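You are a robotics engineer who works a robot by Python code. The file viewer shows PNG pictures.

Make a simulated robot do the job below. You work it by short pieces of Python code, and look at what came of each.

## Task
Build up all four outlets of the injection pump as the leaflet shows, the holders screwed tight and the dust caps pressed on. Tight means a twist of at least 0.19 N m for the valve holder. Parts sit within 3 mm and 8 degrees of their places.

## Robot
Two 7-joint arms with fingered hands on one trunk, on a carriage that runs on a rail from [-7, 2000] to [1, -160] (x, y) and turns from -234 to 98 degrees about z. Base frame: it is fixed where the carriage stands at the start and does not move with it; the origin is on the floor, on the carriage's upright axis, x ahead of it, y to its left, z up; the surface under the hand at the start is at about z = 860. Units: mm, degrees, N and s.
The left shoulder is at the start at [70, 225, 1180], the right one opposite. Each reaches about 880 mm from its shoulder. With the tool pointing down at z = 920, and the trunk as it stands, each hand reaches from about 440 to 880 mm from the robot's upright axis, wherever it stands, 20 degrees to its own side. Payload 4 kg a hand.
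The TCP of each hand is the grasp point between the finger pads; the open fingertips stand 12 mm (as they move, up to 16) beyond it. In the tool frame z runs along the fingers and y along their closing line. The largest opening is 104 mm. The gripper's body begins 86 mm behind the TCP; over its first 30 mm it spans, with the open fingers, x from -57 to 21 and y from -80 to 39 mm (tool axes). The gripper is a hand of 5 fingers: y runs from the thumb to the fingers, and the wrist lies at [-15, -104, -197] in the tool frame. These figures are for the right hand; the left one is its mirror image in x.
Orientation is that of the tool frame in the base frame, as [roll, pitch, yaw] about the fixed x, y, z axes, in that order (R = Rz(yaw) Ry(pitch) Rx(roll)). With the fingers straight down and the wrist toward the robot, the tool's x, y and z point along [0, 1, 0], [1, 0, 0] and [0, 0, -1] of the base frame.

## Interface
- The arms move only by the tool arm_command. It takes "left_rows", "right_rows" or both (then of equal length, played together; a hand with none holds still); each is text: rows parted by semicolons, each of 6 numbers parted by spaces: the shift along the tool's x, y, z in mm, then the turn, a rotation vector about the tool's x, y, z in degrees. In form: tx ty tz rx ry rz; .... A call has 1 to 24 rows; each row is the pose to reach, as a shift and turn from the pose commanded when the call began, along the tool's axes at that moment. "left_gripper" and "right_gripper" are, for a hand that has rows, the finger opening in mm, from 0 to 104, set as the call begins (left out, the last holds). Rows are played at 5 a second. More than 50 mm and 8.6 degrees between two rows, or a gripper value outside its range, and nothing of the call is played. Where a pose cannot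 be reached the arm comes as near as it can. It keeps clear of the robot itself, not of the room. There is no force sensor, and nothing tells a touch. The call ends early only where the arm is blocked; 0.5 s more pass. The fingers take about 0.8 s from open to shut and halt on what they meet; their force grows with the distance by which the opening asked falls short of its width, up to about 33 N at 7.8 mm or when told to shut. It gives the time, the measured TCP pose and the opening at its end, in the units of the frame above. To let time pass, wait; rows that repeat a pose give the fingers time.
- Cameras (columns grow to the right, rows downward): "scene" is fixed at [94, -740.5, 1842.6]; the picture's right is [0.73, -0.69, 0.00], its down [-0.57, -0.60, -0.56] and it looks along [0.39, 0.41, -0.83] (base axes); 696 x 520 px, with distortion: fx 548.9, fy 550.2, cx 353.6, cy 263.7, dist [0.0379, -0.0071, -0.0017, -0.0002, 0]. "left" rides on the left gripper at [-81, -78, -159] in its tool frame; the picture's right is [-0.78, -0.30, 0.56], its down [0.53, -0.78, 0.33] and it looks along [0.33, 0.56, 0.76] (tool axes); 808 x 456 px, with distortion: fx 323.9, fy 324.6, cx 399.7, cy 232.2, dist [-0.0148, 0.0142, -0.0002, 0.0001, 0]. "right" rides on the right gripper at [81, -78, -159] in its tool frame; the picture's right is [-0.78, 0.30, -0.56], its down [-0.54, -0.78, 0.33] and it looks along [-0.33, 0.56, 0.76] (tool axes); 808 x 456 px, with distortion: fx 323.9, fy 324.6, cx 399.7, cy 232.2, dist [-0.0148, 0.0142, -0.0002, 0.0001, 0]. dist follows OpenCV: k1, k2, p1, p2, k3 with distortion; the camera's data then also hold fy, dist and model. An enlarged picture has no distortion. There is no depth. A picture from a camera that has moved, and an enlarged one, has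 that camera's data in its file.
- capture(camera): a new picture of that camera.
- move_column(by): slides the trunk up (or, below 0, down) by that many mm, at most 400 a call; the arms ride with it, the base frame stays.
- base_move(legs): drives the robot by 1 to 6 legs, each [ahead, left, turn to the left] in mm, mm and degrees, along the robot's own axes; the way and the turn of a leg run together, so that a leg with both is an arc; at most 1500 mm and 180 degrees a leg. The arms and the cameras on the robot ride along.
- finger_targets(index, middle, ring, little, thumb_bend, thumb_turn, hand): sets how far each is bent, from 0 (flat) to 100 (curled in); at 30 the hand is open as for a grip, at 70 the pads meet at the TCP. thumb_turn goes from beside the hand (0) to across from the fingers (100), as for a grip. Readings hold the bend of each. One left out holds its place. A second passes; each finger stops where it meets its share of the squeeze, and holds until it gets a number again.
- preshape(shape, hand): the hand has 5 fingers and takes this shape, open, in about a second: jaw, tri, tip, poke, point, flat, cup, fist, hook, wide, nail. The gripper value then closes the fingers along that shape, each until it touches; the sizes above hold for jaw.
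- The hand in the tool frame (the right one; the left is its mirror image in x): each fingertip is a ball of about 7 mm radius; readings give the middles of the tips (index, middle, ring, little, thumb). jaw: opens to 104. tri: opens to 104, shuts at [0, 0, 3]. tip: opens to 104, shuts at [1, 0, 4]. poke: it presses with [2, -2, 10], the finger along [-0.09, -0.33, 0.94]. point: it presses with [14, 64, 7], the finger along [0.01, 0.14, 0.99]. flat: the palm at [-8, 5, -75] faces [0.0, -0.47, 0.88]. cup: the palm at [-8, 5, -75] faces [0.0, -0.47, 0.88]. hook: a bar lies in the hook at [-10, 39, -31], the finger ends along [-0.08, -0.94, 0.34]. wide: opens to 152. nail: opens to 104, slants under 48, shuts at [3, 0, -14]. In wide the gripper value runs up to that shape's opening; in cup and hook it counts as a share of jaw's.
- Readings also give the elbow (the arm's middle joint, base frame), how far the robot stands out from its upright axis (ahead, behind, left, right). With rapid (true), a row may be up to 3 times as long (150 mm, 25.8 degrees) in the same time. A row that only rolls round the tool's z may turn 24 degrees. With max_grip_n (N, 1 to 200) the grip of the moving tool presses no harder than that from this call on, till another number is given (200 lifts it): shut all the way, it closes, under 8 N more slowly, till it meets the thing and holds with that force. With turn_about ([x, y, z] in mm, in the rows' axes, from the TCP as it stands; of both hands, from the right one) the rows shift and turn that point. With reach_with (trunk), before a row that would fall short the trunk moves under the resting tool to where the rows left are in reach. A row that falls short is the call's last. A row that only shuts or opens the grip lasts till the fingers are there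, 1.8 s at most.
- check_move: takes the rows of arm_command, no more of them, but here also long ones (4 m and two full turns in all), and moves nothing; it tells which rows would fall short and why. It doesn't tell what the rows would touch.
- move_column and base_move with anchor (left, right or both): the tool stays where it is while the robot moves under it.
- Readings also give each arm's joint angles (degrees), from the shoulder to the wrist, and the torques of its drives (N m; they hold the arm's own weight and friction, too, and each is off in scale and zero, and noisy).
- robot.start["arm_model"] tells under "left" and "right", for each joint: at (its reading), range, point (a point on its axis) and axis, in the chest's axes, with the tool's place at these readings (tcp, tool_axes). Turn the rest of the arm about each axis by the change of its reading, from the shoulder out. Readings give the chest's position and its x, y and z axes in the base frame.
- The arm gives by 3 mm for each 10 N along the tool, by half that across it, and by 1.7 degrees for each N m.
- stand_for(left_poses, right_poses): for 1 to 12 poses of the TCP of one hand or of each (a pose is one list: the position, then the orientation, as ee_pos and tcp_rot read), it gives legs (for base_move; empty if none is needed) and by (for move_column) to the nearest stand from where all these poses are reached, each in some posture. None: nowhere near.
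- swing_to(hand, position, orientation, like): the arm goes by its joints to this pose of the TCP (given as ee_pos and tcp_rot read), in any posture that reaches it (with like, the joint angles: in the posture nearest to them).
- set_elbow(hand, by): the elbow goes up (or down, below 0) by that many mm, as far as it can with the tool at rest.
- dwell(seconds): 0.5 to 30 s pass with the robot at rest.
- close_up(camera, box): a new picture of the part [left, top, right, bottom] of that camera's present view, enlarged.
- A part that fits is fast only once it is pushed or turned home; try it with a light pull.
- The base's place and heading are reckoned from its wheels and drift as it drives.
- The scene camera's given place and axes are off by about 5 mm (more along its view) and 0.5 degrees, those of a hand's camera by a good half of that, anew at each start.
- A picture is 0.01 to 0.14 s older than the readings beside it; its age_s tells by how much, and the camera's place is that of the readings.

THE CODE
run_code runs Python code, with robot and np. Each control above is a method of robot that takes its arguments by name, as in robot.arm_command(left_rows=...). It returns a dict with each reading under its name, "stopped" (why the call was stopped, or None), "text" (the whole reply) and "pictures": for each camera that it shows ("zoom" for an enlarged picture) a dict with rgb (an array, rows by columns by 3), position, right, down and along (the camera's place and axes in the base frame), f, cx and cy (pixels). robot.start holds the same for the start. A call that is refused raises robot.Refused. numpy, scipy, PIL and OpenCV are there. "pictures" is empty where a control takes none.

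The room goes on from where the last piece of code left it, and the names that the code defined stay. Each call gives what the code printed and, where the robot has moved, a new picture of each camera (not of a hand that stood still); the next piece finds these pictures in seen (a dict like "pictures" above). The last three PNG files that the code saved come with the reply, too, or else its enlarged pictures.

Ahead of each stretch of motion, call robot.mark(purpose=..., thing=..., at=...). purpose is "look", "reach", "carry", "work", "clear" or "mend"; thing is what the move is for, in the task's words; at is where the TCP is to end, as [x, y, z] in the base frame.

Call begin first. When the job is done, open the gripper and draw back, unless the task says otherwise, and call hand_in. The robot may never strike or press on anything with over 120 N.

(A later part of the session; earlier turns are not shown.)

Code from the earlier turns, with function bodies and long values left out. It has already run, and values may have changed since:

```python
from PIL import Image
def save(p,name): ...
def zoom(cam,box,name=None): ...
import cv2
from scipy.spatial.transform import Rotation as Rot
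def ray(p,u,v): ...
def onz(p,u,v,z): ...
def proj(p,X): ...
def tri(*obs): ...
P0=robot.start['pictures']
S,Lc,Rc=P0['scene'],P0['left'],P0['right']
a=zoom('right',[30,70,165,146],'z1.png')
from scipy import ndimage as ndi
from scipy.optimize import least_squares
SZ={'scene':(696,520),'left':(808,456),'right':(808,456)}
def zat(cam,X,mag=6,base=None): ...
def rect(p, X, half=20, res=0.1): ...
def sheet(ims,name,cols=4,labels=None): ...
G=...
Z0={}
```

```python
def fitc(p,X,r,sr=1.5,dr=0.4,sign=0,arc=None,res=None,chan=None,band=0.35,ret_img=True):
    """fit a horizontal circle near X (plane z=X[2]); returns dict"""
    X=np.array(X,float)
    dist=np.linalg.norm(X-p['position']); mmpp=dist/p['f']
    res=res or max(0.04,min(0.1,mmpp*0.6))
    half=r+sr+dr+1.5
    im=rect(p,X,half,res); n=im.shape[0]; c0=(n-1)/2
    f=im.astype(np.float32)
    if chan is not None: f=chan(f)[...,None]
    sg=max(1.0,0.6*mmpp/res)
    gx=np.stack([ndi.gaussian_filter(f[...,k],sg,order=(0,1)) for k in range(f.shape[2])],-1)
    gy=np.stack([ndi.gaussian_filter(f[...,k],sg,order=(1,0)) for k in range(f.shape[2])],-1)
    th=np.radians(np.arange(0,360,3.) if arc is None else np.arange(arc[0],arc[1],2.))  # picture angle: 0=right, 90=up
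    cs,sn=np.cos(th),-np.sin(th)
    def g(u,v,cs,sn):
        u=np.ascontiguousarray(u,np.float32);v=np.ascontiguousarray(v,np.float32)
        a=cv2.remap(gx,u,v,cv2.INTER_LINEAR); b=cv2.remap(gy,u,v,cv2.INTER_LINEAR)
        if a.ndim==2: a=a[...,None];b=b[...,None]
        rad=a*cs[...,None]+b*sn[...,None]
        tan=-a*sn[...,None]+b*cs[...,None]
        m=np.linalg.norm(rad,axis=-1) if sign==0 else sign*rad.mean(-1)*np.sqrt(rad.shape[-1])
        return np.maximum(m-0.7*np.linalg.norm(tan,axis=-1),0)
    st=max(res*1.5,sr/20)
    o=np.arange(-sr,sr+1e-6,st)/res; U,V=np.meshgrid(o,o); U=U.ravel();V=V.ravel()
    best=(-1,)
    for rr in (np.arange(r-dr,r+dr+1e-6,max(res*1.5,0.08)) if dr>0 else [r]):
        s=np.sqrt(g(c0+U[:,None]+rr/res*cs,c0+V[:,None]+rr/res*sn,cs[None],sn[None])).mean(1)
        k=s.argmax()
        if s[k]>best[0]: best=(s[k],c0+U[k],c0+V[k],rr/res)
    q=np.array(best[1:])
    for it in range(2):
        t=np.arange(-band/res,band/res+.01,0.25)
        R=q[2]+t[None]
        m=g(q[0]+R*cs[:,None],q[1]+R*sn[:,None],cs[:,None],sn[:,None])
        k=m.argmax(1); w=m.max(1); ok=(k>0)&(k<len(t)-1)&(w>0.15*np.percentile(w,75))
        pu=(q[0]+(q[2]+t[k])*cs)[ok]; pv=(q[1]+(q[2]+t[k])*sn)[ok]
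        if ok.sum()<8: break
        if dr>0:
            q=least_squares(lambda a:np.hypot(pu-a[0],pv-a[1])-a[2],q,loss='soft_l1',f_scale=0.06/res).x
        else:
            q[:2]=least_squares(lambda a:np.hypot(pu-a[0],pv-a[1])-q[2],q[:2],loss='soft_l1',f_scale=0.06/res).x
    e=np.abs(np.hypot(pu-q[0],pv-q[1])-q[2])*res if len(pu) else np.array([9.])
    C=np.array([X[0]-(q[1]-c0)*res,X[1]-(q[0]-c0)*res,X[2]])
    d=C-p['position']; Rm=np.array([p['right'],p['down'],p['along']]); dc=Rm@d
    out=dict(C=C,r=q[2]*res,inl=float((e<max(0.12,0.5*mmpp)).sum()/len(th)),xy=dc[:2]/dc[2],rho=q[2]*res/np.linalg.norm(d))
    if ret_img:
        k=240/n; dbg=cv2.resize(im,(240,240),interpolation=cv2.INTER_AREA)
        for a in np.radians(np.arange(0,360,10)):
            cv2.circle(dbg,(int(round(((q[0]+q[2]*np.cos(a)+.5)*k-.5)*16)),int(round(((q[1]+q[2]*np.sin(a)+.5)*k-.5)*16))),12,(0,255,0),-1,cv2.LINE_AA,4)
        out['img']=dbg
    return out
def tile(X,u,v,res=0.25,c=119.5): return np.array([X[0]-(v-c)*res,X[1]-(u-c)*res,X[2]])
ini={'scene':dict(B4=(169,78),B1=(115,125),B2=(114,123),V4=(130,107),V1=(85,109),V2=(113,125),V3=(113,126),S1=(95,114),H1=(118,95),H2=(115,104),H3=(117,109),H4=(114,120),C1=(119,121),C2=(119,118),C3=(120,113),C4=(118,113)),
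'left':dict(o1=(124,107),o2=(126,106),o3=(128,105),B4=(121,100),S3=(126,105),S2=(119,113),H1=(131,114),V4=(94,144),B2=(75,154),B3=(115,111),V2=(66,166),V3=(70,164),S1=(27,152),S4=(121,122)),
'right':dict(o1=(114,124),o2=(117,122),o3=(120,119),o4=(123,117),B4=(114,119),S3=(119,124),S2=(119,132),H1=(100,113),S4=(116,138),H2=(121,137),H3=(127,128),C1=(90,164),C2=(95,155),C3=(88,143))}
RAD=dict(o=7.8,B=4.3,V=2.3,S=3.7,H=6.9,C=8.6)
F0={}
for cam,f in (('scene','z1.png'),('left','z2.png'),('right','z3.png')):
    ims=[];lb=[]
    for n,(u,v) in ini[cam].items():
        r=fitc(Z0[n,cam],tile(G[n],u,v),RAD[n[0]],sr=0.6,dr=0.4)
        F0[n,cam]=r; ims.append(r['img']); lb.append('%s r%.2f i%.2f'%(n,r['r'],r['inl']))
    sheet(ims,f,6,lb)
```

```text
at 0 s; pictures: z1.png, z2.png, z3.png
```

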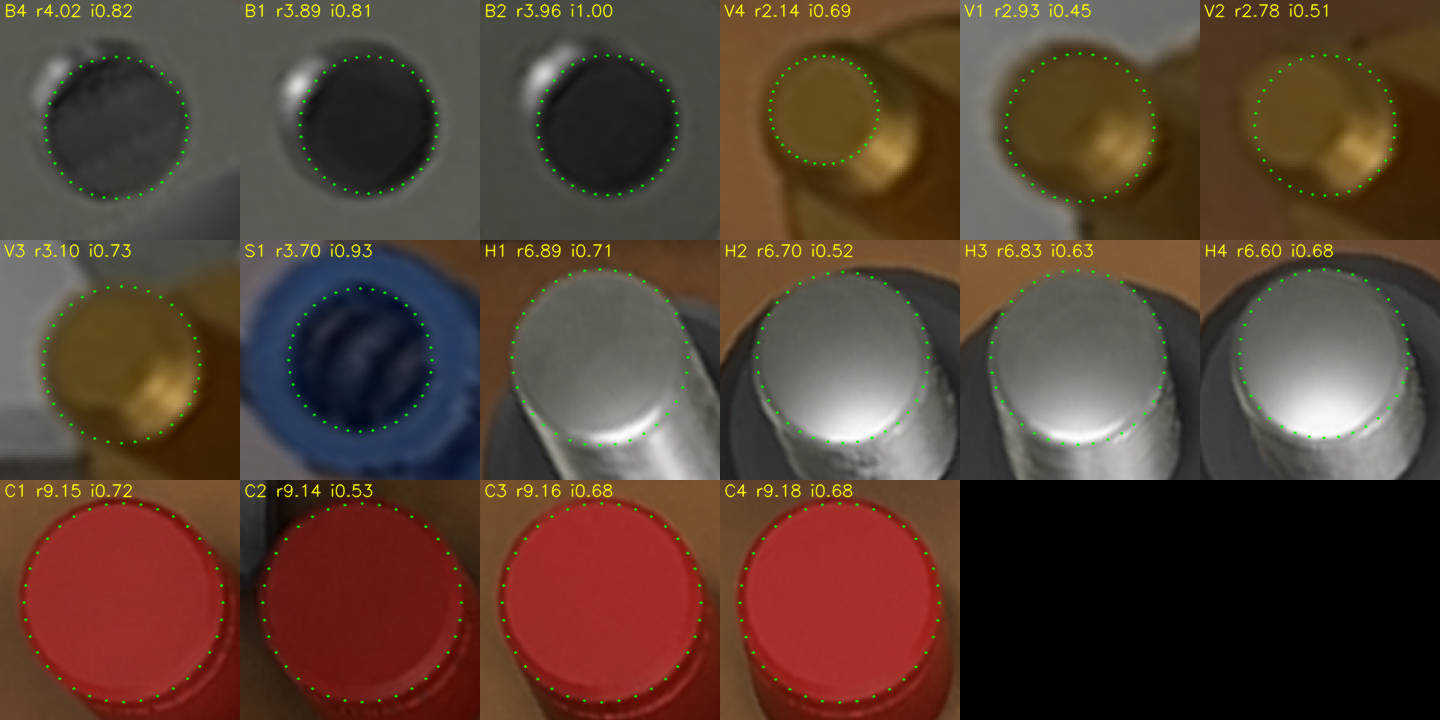

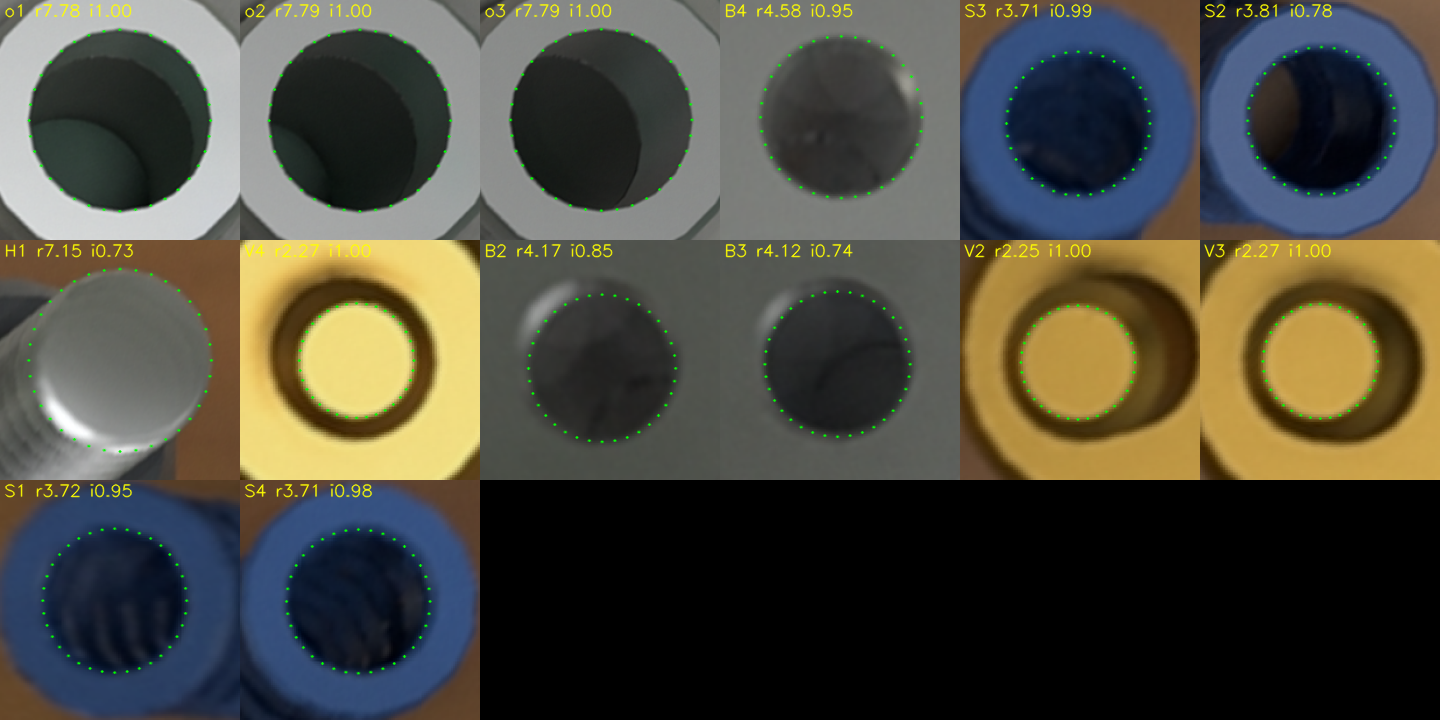

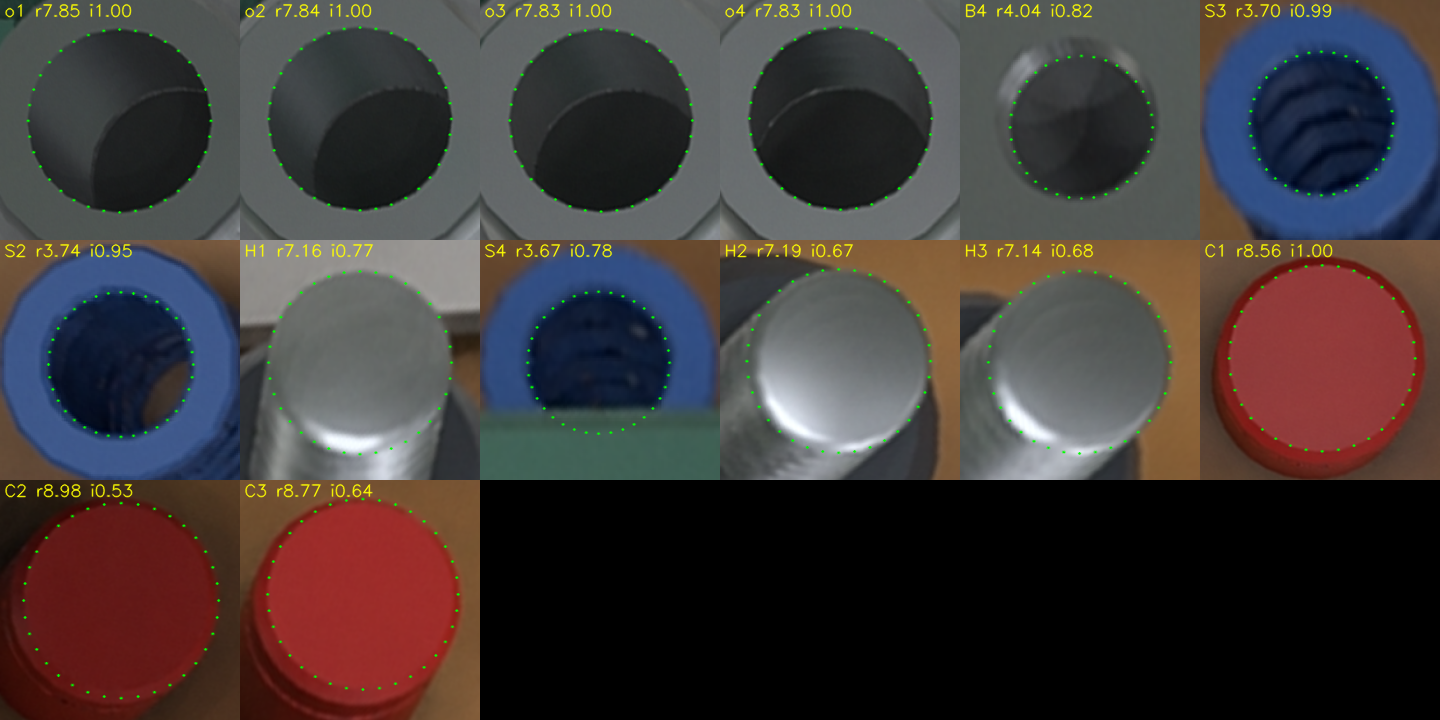

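```python
import time
t0=time.time()
def mosaic(cam,mag=4,box=None):
    W,H=SZ[cam]; box=box or [0,0,W,H]; w,h=W/mag,H/mag
    nx=int(np.ceil((box[2]-box[0]-w)/(w*0.88)))+1; ny=int(np.ceil((box[3]-box[1]-h)/(h*0.88)))+1
    ts=[]
    for l in np.linspace(box[0],box[2]-w,nx):
        for t in np.linspace(box[1],box[3]-h,ny):
            ts.append(zoom(cam,[int(round(l)),int(round(t)),int(round(l+w)),int(round(t+h))]))
    f=np.median([t['f'] for t in ts])
    x0=min(-t['cx']/t['f'] for t in ts);x1=max((t['rgb'].shape[1]-t['cx'])/t['f'] for t in ts)
    y0=min(-t['cy']/t['f'] for t in ts);y1=max((t['rgb'].shape[0]-t['cy'])/t['f'] for t in ts)
    Wm,Hm=int((x1-x0)*f),int((y1-y0)*f); cx,cy=-x0*f,-y0*f
    acc=np.zeros((Hm,Wm,3),np.float32); wt=np.zeros((Hm,Wm),np.float32)
    for t in ts:
        s=f/t['f']; M=np.array([[s,0,cx-s*t['cx']],[0,s,cy-s*t['cy']]])
        hh,ww=t['rgb'].shape[:2]
        m=np.minimum.outer(np.minimum(np.arange(hh),np.arange(hh)[::-1]),np.minimum(np.arange(ww),np.arange(ww)[::-1])).astype(np.float32)
        m=np.clip(m-2,0,30)
        mw=cv2.warpAffine(m,M,(Wm,Hm)); acc+=cv2.warpAffine(t['rgb'],M,(Wm,Hm),flags=cv2.INTER_CUBIC).astype(np.float32)*mw[...,None]; wt+=mw
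    p={k:ts[0][k] for k in ('position','right','down','along')}
    p.update(rgb=(acc/np.maximum(wt,1e-6)[...,None]).clip(0,255).astype(np.uint8),f=f,cx=cx,cy=cy,cam=cam)
    return p
M0={'scene':mosaic('scene',5,[170,0,696,460]),'left':mosaic('left',5,[250,0,808,456]),'right':mosaic('right',5,[0,0,600,420])}
print(time.time()-t0,{k:v['rgb'].shape for k,v in M0.items()})
for k,f in (('scene','z1.png'),('left','z2.png'),('right','z3.png')):
    im=M0[k]['rgb']; Image.fromarray(cv2.resize(im,None,fx=0.5,fy=0.5,interpolation=cv2.INTER_AREA)).save(f)
```

```text
75.2118022441864 {'scene': (2283, 2617, 3), 'left': (2271, 2768, 3), 'right': (2093, 2982, 3)}
at 0 s; pictures: z1.png, z2.png, z3.png
```

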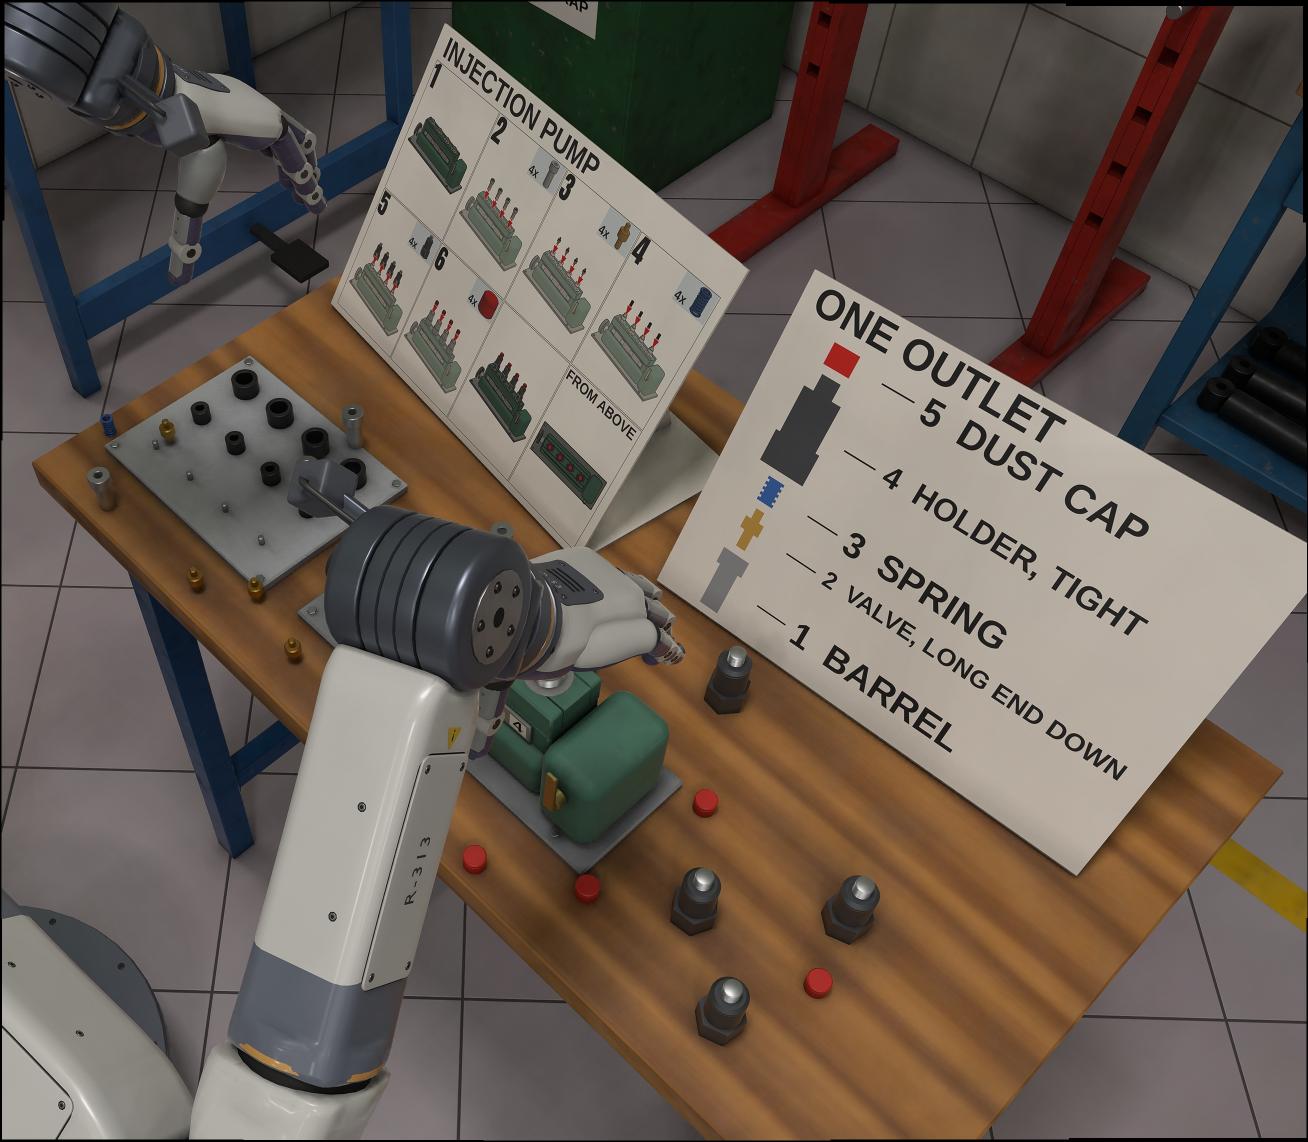

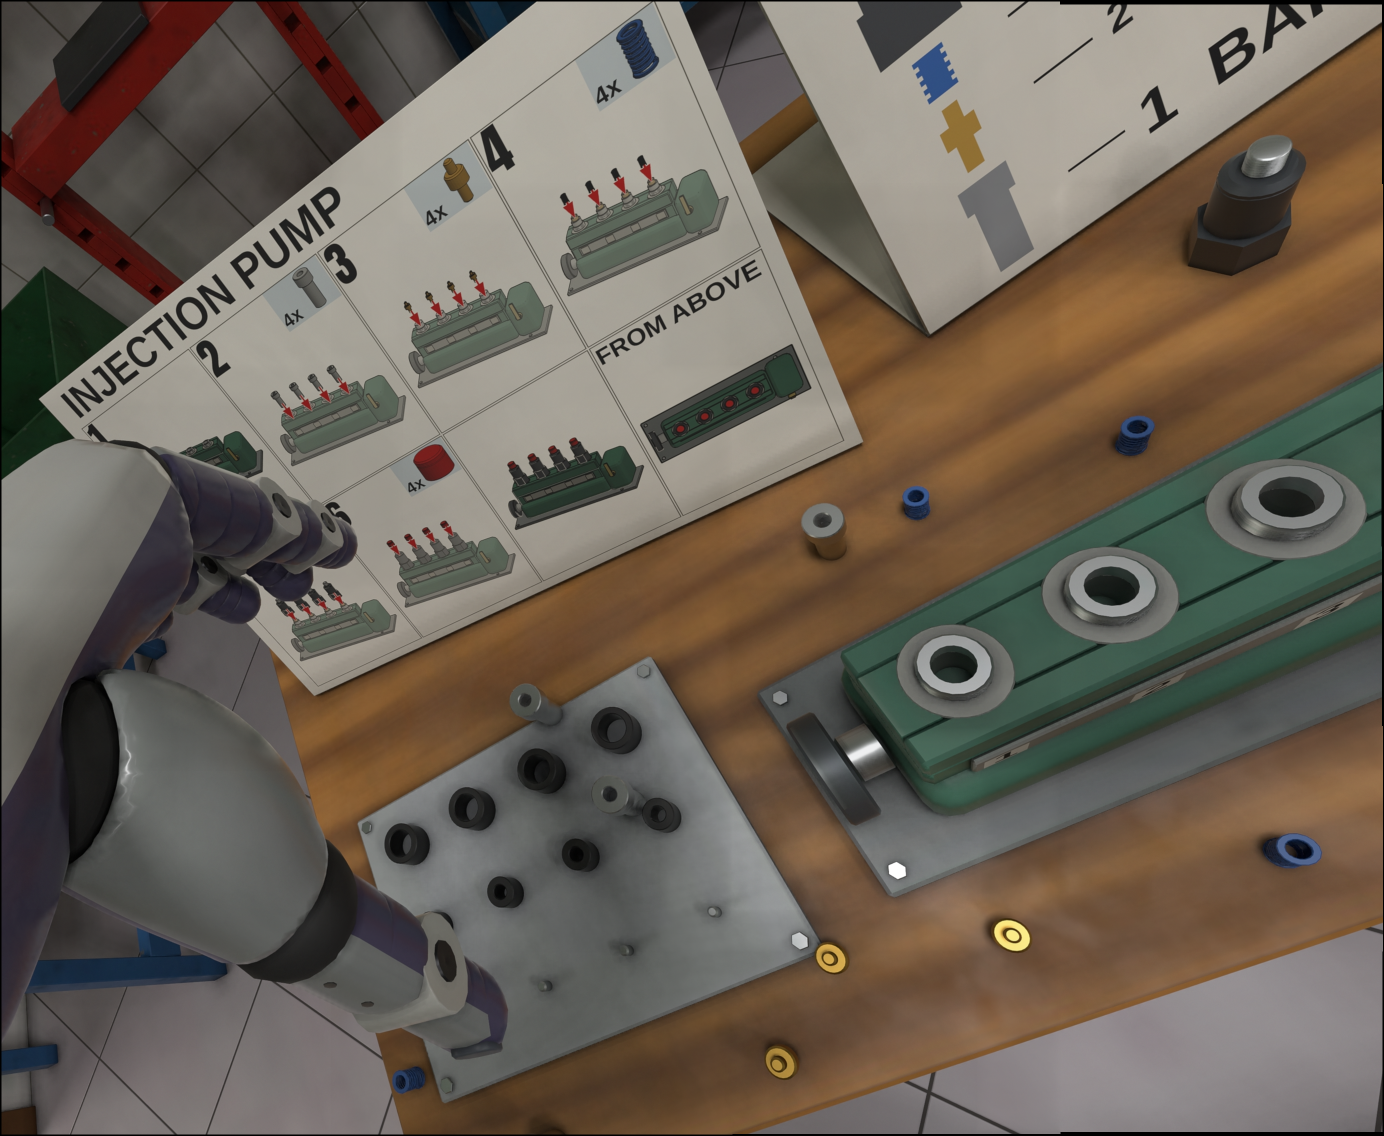

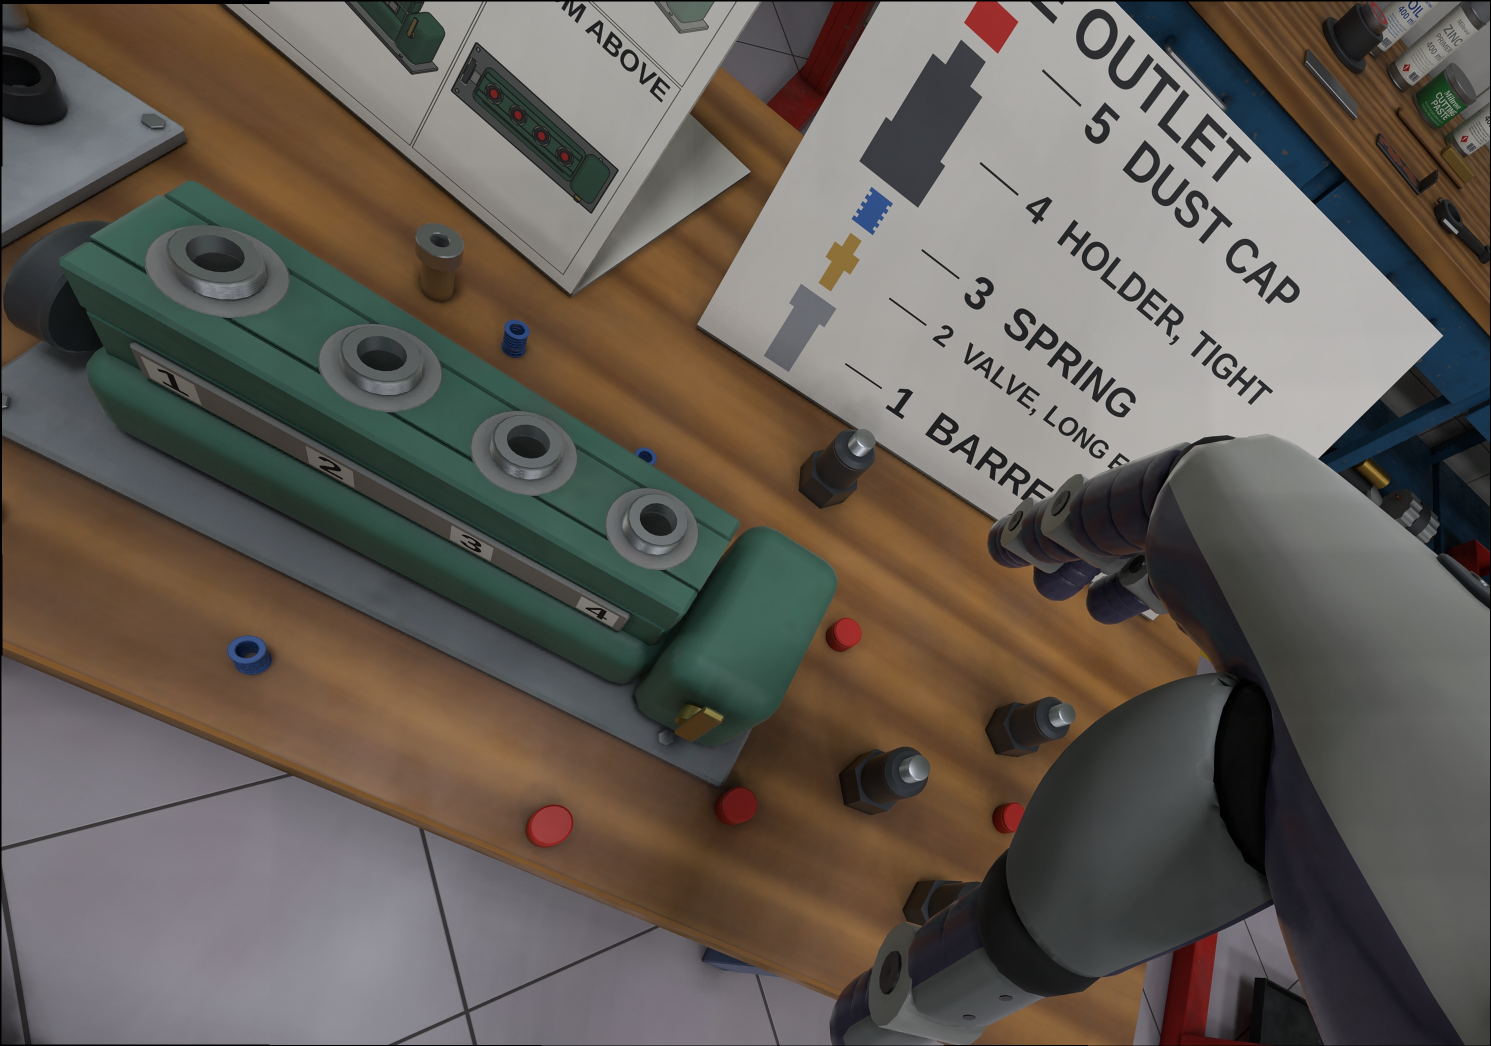

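```python
import scipy.sparse as sp
VIEWS={}   # id -> dict(cam,R,p,tcp,epoch)
OBS=[]     # (view,point,xy,sigma_rad)
PTS={}     # name -> xyz
ZG={}      # name -> z group
CAL=dict(scene=np.zeros(7),left=np.zeros(7),right=np.zeros(7),base0=np.zeros(3))
VN={}
def orth(R):
    u,s,vt=np.linalg.svd(R); return u@vt
def addview(vid,p,cam,tcp=None,epoch=1):
    VIEWS[vid]=dict(cam=cam,R=orth(np.array([p['right'],p['down'],p['along']],float)),p=np.array(p['position'],float),tcp=None if tcp is None else np.array(tcp,float),epoch=epoch)
    VN.setdefault(vid,np.zeros(6))
def rv(w): return Rot.from_rotvec(np.radians(w)).as_matrix()
def vpose(v,cal,vn,b0):
    R=rv(cal[3:6])@v['R']; p=v['p']+v['R'].T@cal[:3]
    if v['tcp'] is not None:
        N=rv(vn[3:]); R=R@N.T; p=v['tcp']+N@(p-v['tcp'])+vn[:3]
    if v['epoch']==0:
        N=rv([0,0,b0[2]]); R=R@N.T; p=N@p+np.array([b0[0],b0[1],0])
    return R,p
def cor(p,vid):
    v=VIEWS[vid]; R,pos=vpose(v,CAL[v['cam']],VN[vid],CAL['base0']); q=dict(p); s=1+CAL[v['cam']][6]/100
    q.update(position=pos,right=R[0],down=R[1],along=R[2],f=p['f']*s,vid=vid,fs=s)
    if 'fy' in p: q['fy']=p['fy']*s
    return q
def nxy(p,u,v):
    o,d=ray(p,u,v); dc=np.array([p['right'],p['down'],p['along']])@d; return dc[:2]/dc[2]*p.get('fs',1)
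SIG=dict(scene=np.array([4,4,7,.4,.4,.4,.1]),left=np.array([2.5,2.5,4,.25,.25,.25,.1]),right=np.array([2.5,2.5,4,.25,.25,.25,.1]),base0=np.array([1e-3,1e-3,1e-4]))
SVN=np.array([.5,.5,.5,.08,.08,.08])
def BA(verbose=True):
    vids=[k for k in VIEWS if VIEWS[k]['tcp'] is not None]; names=sorted({o[1] for o in OBS})
    ix={};x0=[]
    for k in CAL: ix[k]=np.arange(len(x0),len(x0)+len(CAL[k])); x0+=list(CAL[k])
    for k in vids: ix['v',k]=np.arange(len(x0),len(x0)+6); x0+=list(VN[k])
    nc=len(x0)
    for k in names: ix['p',k]=np.arange(len(x0),len(x0)+3); x0+=list(PTS[k])
    x=np.array(x0,float); xi=x.copy()
    byv={}
    for o in OBS: byv.setdefault(o[0],[]).append(o)
    byv={k:(np.array([ix['p',o[1]] for o in v]),np.array([o[2] for o in v]),np.array([o[3] for o in v]),v) for k,v in byv.items()}
    groups={}
    for n in names:
        if n in ZG: groups.setdefault(ZG[n],[]).append(ix['p',n][2])
    def rview(k,x):
        v=VIEWS[k]; pi,xy,sg,_=byv[k]; cal=x[ix[v['cam']]]
        R,p=vpose(v,cal,x[ix['v',k]] if v['tcp'] is not None else None,x[ix['base0']])
        d=(x[pi]-p)@R.T
        return (d[:,:2]/d[:,2:]*(1+cal[6]/100)-xy)/sg[:,None]
    for it in range(8):
        H=np.zeros((len(x),len(x))); b=np.zeros(len(x)); res={}
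        for k in byv:
            v=VIEWS[k]; pi=byv[k][0]; r=rview(k,x); res[k]=r
            w=1/np.sqrt(1+(r**2).sum(1)/4)**(1 if it>1 else 0)
            ci=list(ix[v['cam']])+list(ix['base0'])+(list(ix['v',k]) if v['tcp'] is not None else [])
            Jc=[]
            for c in ci:
                y=x.copy();y[c]+=1e-4; Jc.append((rview(k,y)-r)/1e-4)
            for a in range(3):
                y=x.copy();y[np.unique(pi[:,a])]+=1e-4; Jc.append((rview(k,y)-r)/1e-4)
            J=np.stack(Jc,-1)*w[:,None,None]
            for m in range(len(pi)):
                ii=np.array(ci+list(pi[m])); H[np.ix_(ii,ii)]+=J[m].T@J[m]; b[ii]+=J[m].T@(r[m]*w[m])
        for k in CAL: ii=ix[k]; H[ii,ii]+=1/SIG[k]**2; b[ii]+=x[ii]/SIG[k]**2
        for k in vids: ii=ix['v',k]; s=VIEWS[k].get('sig',SVN); H[ii,ii]+=1/s**2; b[ii]+=x[ii]/s**2
        ii=np.arange(nc,len(x)); H[ii,ii]+=1/200.**2; b[ii]+=(x[ii]-xi[ii])/200.**2
        for g in groups.values():
            for a in g[1:]:
                w=1/0.08**2; e=x[a]-x[g[0]]; H[a,a]+=w;H[g[0],g[0]]+=w;H[a,g[0]]-=w;H[g[0],a]-=w;b[a]+=w*e;b[g[0]]-=w*e
        x-=np.linalg.solve(H,b)
    sd=np.sqrt(np.diag(np.linalg.inv(H)))
    for k in CAL: CAL[k]=x[ix[k]]
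    for k in vids: VN[k]=x[ix['v',k]]
    for k in names: PTS[k]=x[ix['p',k]]
    global PSD,BRES; PSD={k:sd[ix['p',k]] for k in names}; BRES={(k,o[1]):r for k in byv for o,r in zip(byv[k][3],rview(k,x))}
    if verbose:
        with np.printoptions(precision=2):
            for k in CAL: print(k,CAL[k],'+-',sd[ix[k]])
            for k in byv:
                r=np.linalg.norm(rview(k,x),axis=1); print(' view',k,'n',len(r),'med %.2f max %.1f'%(np.median(r),r.max()),byv[k][3][r.argmax()][1],VN[k] if k in vids else '')
addview('S',S,'scene',None,0); addview('L0',Lc,'left',robot.start['left_ee_pos'],0); addview('R0',Rc,'right',robot.start['right_ee_pos'],0)
V0=dict(scene='S',left='L0',right='R0')
for (n,cam),r in F0.items():
    dist=np.linalg.norm(G[n]-P0[cam]['position'])
    s={'o':0.06,'S':0.1,'V':0.1 if cam=='left' else 0.4,'B':0.3,'H':0.4,'C':0.4}[n[0]]
    OBS.append((V0[cam],n,r['xy'],s/dist)); PTS[n]=G[n].copy()
    ZG[n]=n[0] if n not in('B3','V1') else n
man=dict(l1bl=dict(scene=(332,303),left=(315,695)),l1br=dict(scene=(579,549),left=(862,443),right=(571,293)),l1tl=dict(scene=(445,23),left=(39,399)),
 l2bl=dict(scene=(657,579),left=(929,335),right=(697,325)),l2a=dict(scene=(884,384),right=(1043,70)),l2b=dict(scene=(1125,768),right=None),l2c=dict(scene=(1146,622),right=(1272,394)))
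man.pop('l2b')
for n,d in man.items():
    PTS[n]=tri(*[(M0[c],2*u+.5,2*v+.5) for c,(u,v) in d.items()])[0]
    for c,(u,v) in d.items(): OBS.append((V0[c],n,nxy(M0[c],2*u+.5,2*v+.5),4/M0[c]['f']))
BA()
for n in sorted(PTS): print(n,PTS[n],PSD[n])
```

```text
scene [-1.45 -1.59 -7.08 -0.02  0.57  0.25 -0.01] +- [2.75 2.98 5.69 0.14 0.13 0.15 0.1 ]
left [ 2.12  0.68 -1.12  0.1  -0.08  0.07  0.01] +- [2.07 1.82 2.79 0.13 0.15 0.15 0.1 ]
right [-0.29 -1.96  1.89  0.16 -0.15 -0.18 -0.01] +- [1.86 1.86 2.53 0.13 0.13 0.14 0.09]
base0 [ 0. -0.  0.] +- [0. 0. 0.]
 view S n 22 med 0.40 max 13.1 B2 
 view L0 n 18 med 0.16 max 0.8 l1br [-0.06 -0.06 -0.04 -0.    0.    0.01]
 view R0 n 18 med 0.36 max 1.1 C3 [ 0.07  0.04 -0.   -0.01  0.   -0.03]
B1 [417.9 104.1 905.2] [2.5 3.9 4.8]
B2 [637.4   0.5 905.2] [3.4 3.2 4.8]
B3 [562.8 -22.1 907.5] [ 48.3  46.5 188.4]
B4 [ 642.  -195.9  905.2] [3.3 2.2 4.8]
C1 [ 417.3 -399.7  876.1] [2.3 2.  5. ]
C2 [ 463.7 -477.4  876.1] [2.4 2.3 5. ]
C3 [ 586.7 -490.1  876.1] [3.  2.5 5. ]
C4 [ 534.  -646.6  876.1] [2.9 3.4 5. ]
H1 [ 678.9 -432.3  929.9] [3.5 2.3 4.6]
H2 [ 510.6 -544.9  929.9] [2.6 2.7 4.6]
H3 [ 590.7 -628.6  930. ] [3.1 3.3 4.6]
H4 [ 461.3 -614.9  929.9] [2.4 3.1 4.6]
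S1 [473.6 180.7 881.5] [2.8 4.5 4.9]
S2 [ 430.2 -257.3  881.5] [2.3 1.9 4.9]
S3 [ 637.2 -242.6  881.5] [3.3 2.  4.9]
S4 [ 612.  -334.8  881.6] [3.1 2.  4.9]
V1 [505.4 123.2 898.8] [ 61.4 128.1 140.8]
V2 [420.5 -32.6 890.8] [2.4 2.9 4.8]
V3 [452.9 -78.4 890.8] [2.4 2.6 4.8]
V4 [ 436.3 -151.6  890.8] [2.3 2.2 4.8]
l1bl [747.6 170.5 865.7] [ 8.2  9.1 12.1]
l1br [ 689.1 -244.6  866.8] [4.1 2.2 5.8]
l1tl [ 896.   150.5 1125.7] [8.  6.3 5.4]
l2a [ 858.3 -395.1 1082.3] [5.8 2.6 4.3]
l2bl [ 726.8 -309.7  866. ] [4.2 2.2 5.6]
l2c [ 842.9 -653.4 1040.1] [5.3 3.8 4.5]
o1 [ 527.5 -188.9  986.8] [2.6 2.1 4.2]
o2 [ 527.9 -246.8  986.8] [2.6 1.9 4.2]
o3 [ 528.2 -304.8  986.8] [2.6 1.9 4.2]
o4 [ 528.6 -362.7  986.8] [2.6 1.9 4.2]
at 0 s; pictures: none, as the robot has not moved
```

```python
def planewarp(p,O,ex,ey,w,h,res):
    a,b=np.meshgrid(np.arange(int(w/res))*res,np.arange(int(h/res))*res)
    pts=O+a[...,None]*ex+b[...,None]*ey
    uv=proj(p,pts.reshape(-1,3)).reshape(a.shape+(2,)).astype(np.float32)
    return cv2.remap(np.ascontiguousarray(p['rgb']),uv[...,0],uv[...,1],cv2.INTER_LINEAR),uv
def plane3(A,B,C):
    ex=(B-A)/np.linalg.norm(B-A); n=np.cross(ex,C-A); n/=np.linalg.norm(n); ey=np.cross(n,ex); return ex,ey
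def ncc(a,b,u,v,hw=18,sr=14):
    t=a[v-hw:v+hw+1,u-hw:u+hw+1]; s=b[v-hw-sr:v+hw+sr+1,u-hw-sr:u+hw+sr+1]
    if t.shape!=(2*hw+1,)*2 or s.shape!=(2*(hw+sr)+1,)*2 or s.min()<1: return None
    m=cv2.matchTemplate(s,t,cv2.TM_CCOEFF_NORMED); j,i=np.unravel_index(m.argmax(),m.shape)
    if m.max()<0.9 or not(0<i<2*sr and 0<j<2*sr): return None
    dx=(m[j,i-1]-m[j,i+1])/(2*(m[j,i-1]-2*m[j,i]+m[j,i+1])); dy=(m[j-1,i]-m[j+1,i])/(2*(m[j-1,i]-2*m[j,i]+m[j+1,i]))
    return u+i-sr+dx,v+j-sr+dy
MC={c:cor(M0[c],V0[c]) for c in M0}
PL={}
ex,ey=plane3(PTS['l1bl'],PTS['l1br'],PTS['l1tl']); PL['A']=(PTS['l1bl'].copy(),ex,ey,420,300)
n=np.cross(PTS['l2a']-PTS['l2bl'],PTS['l2c']-PTS['l2bl']); n/=np.linalg.norm(n); ex=np.cross(n,[0,0,1]);ex/=np.linalg.norm(ex); ex*=-np.sign(ex[1]); ey=np.cross(n,ex); ey*=np.sign(ey[2])
PL['B']=(PTS['l2bl'].copy(),ex,ey,420,300)
OBS=[o for o in OBS if not o[1].startswith('t')]
dbg=[]
for k,(O,ex,ey,w,h) in PL.items():
    res=0.3
    W={c:planewarp(MC[c],O,ex,ey,w,h,res) for c in MC}
    g={c:cv2.GaussianBlur(cv2.cvtColor(W[c][0],cv2.COLOR_RGB2GRAY).astype(np.float32),(0,0),1.5) for c in W}
    dbg+=[cv2.resize(W[c][0][::-1],None,fx=.3,fy=.3,interpolation=cv2.INTER_AREA) for c in W]
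    cs=cv2.goodFeaturesToTrack(g['scene'],60,0.05,70)[:,0].astype(int); cnt=0
    for i,(u,v) in enumerate(cs):
        ob={'scene':(u,v)}
        for c in ('left','right'):
            m=ncc(g['scene'],g[c],u,v)
            if m: ob[c]=m
        if len(ob)<2: continue
        nm='t%s%d'%(k,i); PTS[nm]=O+u*res*ex+v*res*ey; cnt+=1
        for c,(a,b) in ob.items():
            X=O+a*res*ex+b*res*ey; uv=proj(MC[c],X)[0]
            OBS.append((V0[c],nm,nxy(MC[c],*uv),0.2/np.linalg.norm(X-MC[c]['position'])))
    print(k,cnt)
sheet(dbg,'z1.png',3)
ZG['B2']='B2'
BA()
for n in sorted(PTS):
    if n[0]!='t': print(n,PTS[n],PSD[n])
p=zat('left',[640,0,885],6,P0['left']); save(p,'z2.png')
p=zat('scene',[640,0,885],8,P0['scene']); save(p,'z3.png')
```

```text
A 53
B 46
scene [-1.62 -2.23 -7.37  0.01  0.55  0.25 -0.02] +- [2.39 2.29 5.41 0.08 0.1  0.13 0.1 ]
left [ 2.25  0.72 -1.09  0.09 -0.08  0.09  0.02] +- [2.01 1.8  2.67 0.12 0.12 0.14 0.09]
right [-0.26 -1.86  1.94  0.15 -0.17 -0.18  0.01] +- [1.81 1.78 2.44 0.12 0.1  0.14 0.08]
base0 [0. 0. 0.] +- [0. 0. 0.]
 view S n 121 med 0.11 max 6.0 l1br 
 view L0 n 76 med 0.11 max 0.8 l1br [-0.06 -0.06 -0.05 -0.    0.    0.01]
 view R0 n 69 med 0.12 max 1.2 C3 [ 0.07  0.04 -0.   -0.01  0.   -0.03]
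B1 [418. 104. 905.] [2.5 3.7 4.5]
B2 [633.5  -2.6 915. ] [3.2 3.  4.6]
B3 [562.9 -22.3 907.5] [ 48.4  46.5 188.4]
B4 [ 642.3 -196.   905. ] [3.1 2.1 4.5]
C1 [ 417.4 -399.9  876. ] [2.2 1.9 4.7]
C2 [ 463.8 -477.6  876. ] [2.3 2.2 4.7]
C3 [ 586.8 -490.3  876. ] [2.9 2.4 4.7]
C4 [ 534.1 -646.9  876. ] [2.7 3.2 4.7]
H1 [ 679.1 -432.5  929.9] [3.3 2.2 4.3]
H2 [ 510.7 -545.1  929.9] [2.5 2.6 4.3]
H3 [ 590.9 -628.9  929.9] [2.9 3.1 4.3]
H4 [ 461.5 -615.1  929.9] [2.4 3.  4.3]
S1 [473.7 180.4 881.4] [2.7 4.2 4.7]
S2 [ 430.4 -257.5  881.4] [2.2 1.8 4.7]
S3 [ 637.4 -242.8  881.4] [3.1 2.  4.7]
S4 [ 612.2 -335.   881.4] [2.9 1.9 4.7]
V1 [505.5 123.  898.7] [ 61.4 128.  140.9]
V2 [420.6 -32.8 890.7] [2.3 2.8 4.6]
V3 [453.  -78.6 890.7] [2.3 2.5 4.6]
V4 [ 436.5 -151.7  890.8] [2.2 2.1 4.6]
l1bl [747.9 170.5 865.3] [ 7.9  8.8 11.7]
l1br [ 689.3 -244.8  866.7] [3.9 2.2 5.6]
l1tl [ 896.3  150.6 1125.4] [7.8 6.2 5.1]
l2a [ 858.5 -395.3 1082.3] [5.6 2.5 4.1]
l2bl [ 727.  -309.9  865.9] [4.  2.2 5.3]
l2c [ 843.2 -653.7 1040.1] [5.1 3.7 4.3]
o1 [ 527.6 -189.1  986.7] [2.5 2.  4. ]
o2 [ 528.  -247.   986.7] [2.5 1.9 4. ]
o3 [ 528.4 -304.9  986.7] [2.5 1.8 4. ]
o4 [ 528.7 -362.9  986.7] [2.4 1.9 4. ]
at 0 s; pictures: z1.png, z2.png, z3.png
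```

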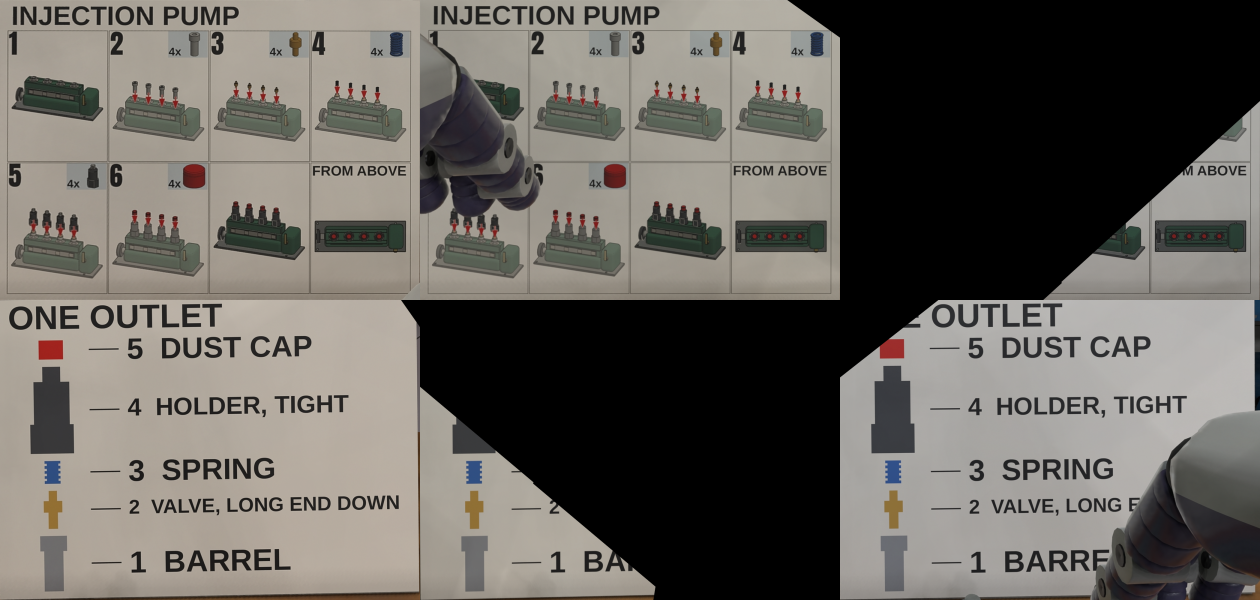

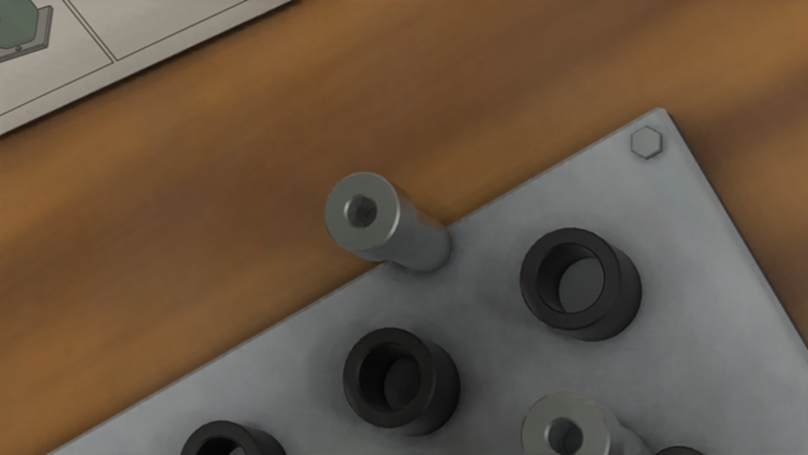

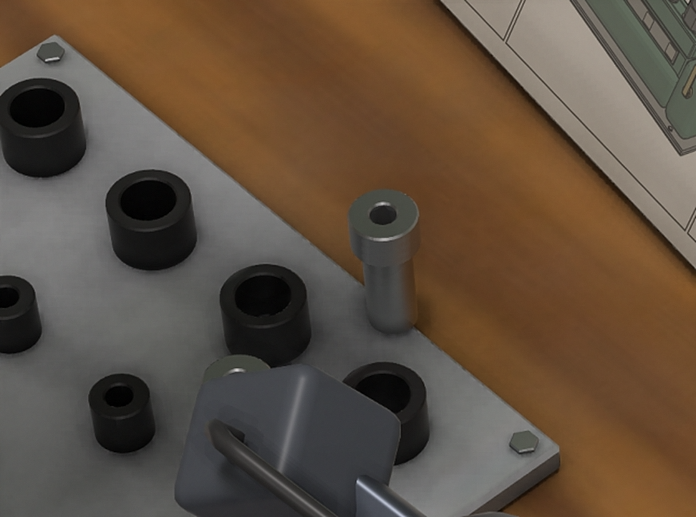

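```python
MC={c:cor(M0[c],V0[c]) for c in M0}
def refit(k):
    X=np.array([PTS[n] for n in PTS if n.startswith('t'+k)]); m=X.mean(0); n=np.linalg.svd(X-m)[2][2]
    ex=np.cross(n,[0,0,1]);ex/=np.linalg.norm(ex); ex*=-np.sign(ex[1]); ey=np.cross(n,ex); ey*=np.sign(ey[2])
    O=PL[k][0]; O=O-n*((O-m)@n); print(k,n,np.std((X-m)@n),O,ex,ey); return O,ex,ey
with np.printoptions(precision=3):
    PA=refit('A');PB=refit('B')
O,ex,ey=PB
im,_=planewarp(MC['right'],O+20*ex,ex,ey,70,270,0.1)
im2,_=planewarp(MC['scene'],O+20*ex,ex,ey,70,270,0.1)
for name,I in (('right',im),('scene',im2)):
    f=I.astype(float); bg=np.median(f[:,-60:],axis=1)
    m=np.linalg.norm(f-bg[:,None],axis=2)>0.25*np.linalg.norm(bg,axis=1)[:,None]
    w=m[:,60:640].sum(1)*0.1; segs=[];s=0
    for i in range(1,len(w)):
        if abs(w[i]-np.median(w[s:i]))>1.2:
            if i-s>12: segs.append((round(s*.1,1),round(i*.1,1),round(float(np.median(w[s:i])),1)))
            s=i
    print(name,segs)
def sideview(p,X,half=22,h=80,res=0.12):
    d=np.array(X)-p['position']; d[2]=0; d/=np.linalg.norm(d); ex=np.array([d[1],-d[0],0])
    im,_=planewarp(p,np.array(X)-half*ex+[0,0,h-15],ex,np.array([0,0,-1.]),2*half,h,res); return im
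PROF=dict(B=[(0,7),(34,7),(34,10),(45,10)],V=[(0,3.2),(13,3.2),(13,7),(23,7),(23,2.9),(30.7,2.9)],S=[(0,6),(21.4,6)],C=[(0,9.5),(16,9.5)],H=[(0,18),(24,18),(24,14),(58,14),(58,7),(70,7)])
def drawmodel(p,X,prof,R=np.eye(3),crop=None,k=1,col=(0,255,0)):
    im=np.ascontiguousarray(p['rgb']).copy(); pts=[]
    th=np.radians(np.arange(0,360,10))
    rings=[proj(p,np.array(X)+np.stack([r*np.cos(th),r*np.sin(th),0*th+z],1)@R.T) for z,r in prof]
    a=np.vstack(rings); lo=np.maximum(a.min(0)-(crop or 15),0).astype(int); hi=(a.max(0)+(crop or 15)).astype(int)
    im=im[lo[1]:hi[1],lo[0]:hi[0]]; k=k/max(im.shape[:2]) if k>20 else k
    im=cv2.resize(im,None,fx=k,fy=k,interpolation=cv2.INTER_CUBIC)
    for q in rings:
        for u,v in (q-lo+.5)*k-.5: cv2.circle(im,(int(round(u*16)),int(round(v*16))),12,col,-1,cv2.LINE_AA,4)
    return im
ims=[]
for n,c in (('B1','scene'),('B4','right'),('V2','scene'),('V3','scene'),('S3','right'),('C3','right'),('H1','right'),('H2','scene')):
    X=PTS[n].copy(); X[2]=860
    ims.append(drawmodel(cor(Z0[n,c],V0[c]),X,PROF[n[0]],k=400))
sheet(ims,'z1.png',4)
```

```text
A [-0.858  0.119  0.5  ] 0.09355659202476807 [745.995 170.697 866.69 ] [-0.138 -0.99   0.   ] [ 0.495 -0.069  0.866]
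B [ 0.865  0.051 -0.5  ] 0.04209140354047706 [ 725.709 -309.779  866.638] [ 0.059 -0.998  0.   ] [0.499 0.03  0.866]
right [(0.5, 8.4, 0.0), (8.4, 48.8, 18.8), (48.8, 63.8, 26.3), (63.8, 71.1, 0.0), (71.1, 87.5, 9.1), (87.5, 98.9, 18.3), (98.9, 109.1, 8.1), (109.1, 116.3, 0.0), (116.3, 119.1, 15.7), (119.2, 121.4, 11.5), (121.4, 124.0, 15.7), (124.0, 126.5, 11.5), (126.5, 129.1, 15.7), (129.1, 131.4, 11.5), (131.4, 134.2, 15.7), (134.2, 136.5, 11.5), (136.5, 139.1, 15.7), (139.1, 146.5, 0.0), (146.5, 175.8, 43.1), (175.8, 218.4, 35.5), (218.4, 233.4, 17.8), (233.5, 240.7, 0.0), (240.8, 242.6, 26.2), (242.6, 244.4, 28.5), (244.4, 246.2, 30.9), (246.2, 247.9, 33.1), (247.9, 249.7, 35.4), (249.7, 251.4, 37.6), (251.4, 259.9, 40.8), (259.9, 261.7, 26.8), (261.7, 263.4, 29.0), (263.4, 265.2, 31.2), (265.2, 267.1, 33.7), (267.1, 268.8, 36.0)]
scene [(0.8, 8.3, 0.0), (8.3, 48.7, 18.8), (48.7, 63.7, 26.3), (63.8, 71.1, 0.0), (71.1, 87.5, 9.2), (87.5, 98.9, 18.3), (98.9, 109.1, 8.1), (109.1, 116.2, 0.0), (116.3, 119.1, 15.8), (119.2, 121.3, 11.6), (121.4, 124.0, 15.8), (124.0, 126.5, 11.6), (126.5, 129.1, 15.8), (129.1, 131.3, 11.6), (131.4, 134.2, 15.8), (134.2, 136.4, 11.6), (136.5, 139.1, 15.8), (139.2, 146.4, 0.0), (146.5, 175.8, 43.2), (175.8, 218.4, 35.6), (218.4, 233.5, 17.9), (233.5, 240.7, 0.0), (240.8, 259.9, 24.3)]
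at 0 s; pictures: z1.png
```

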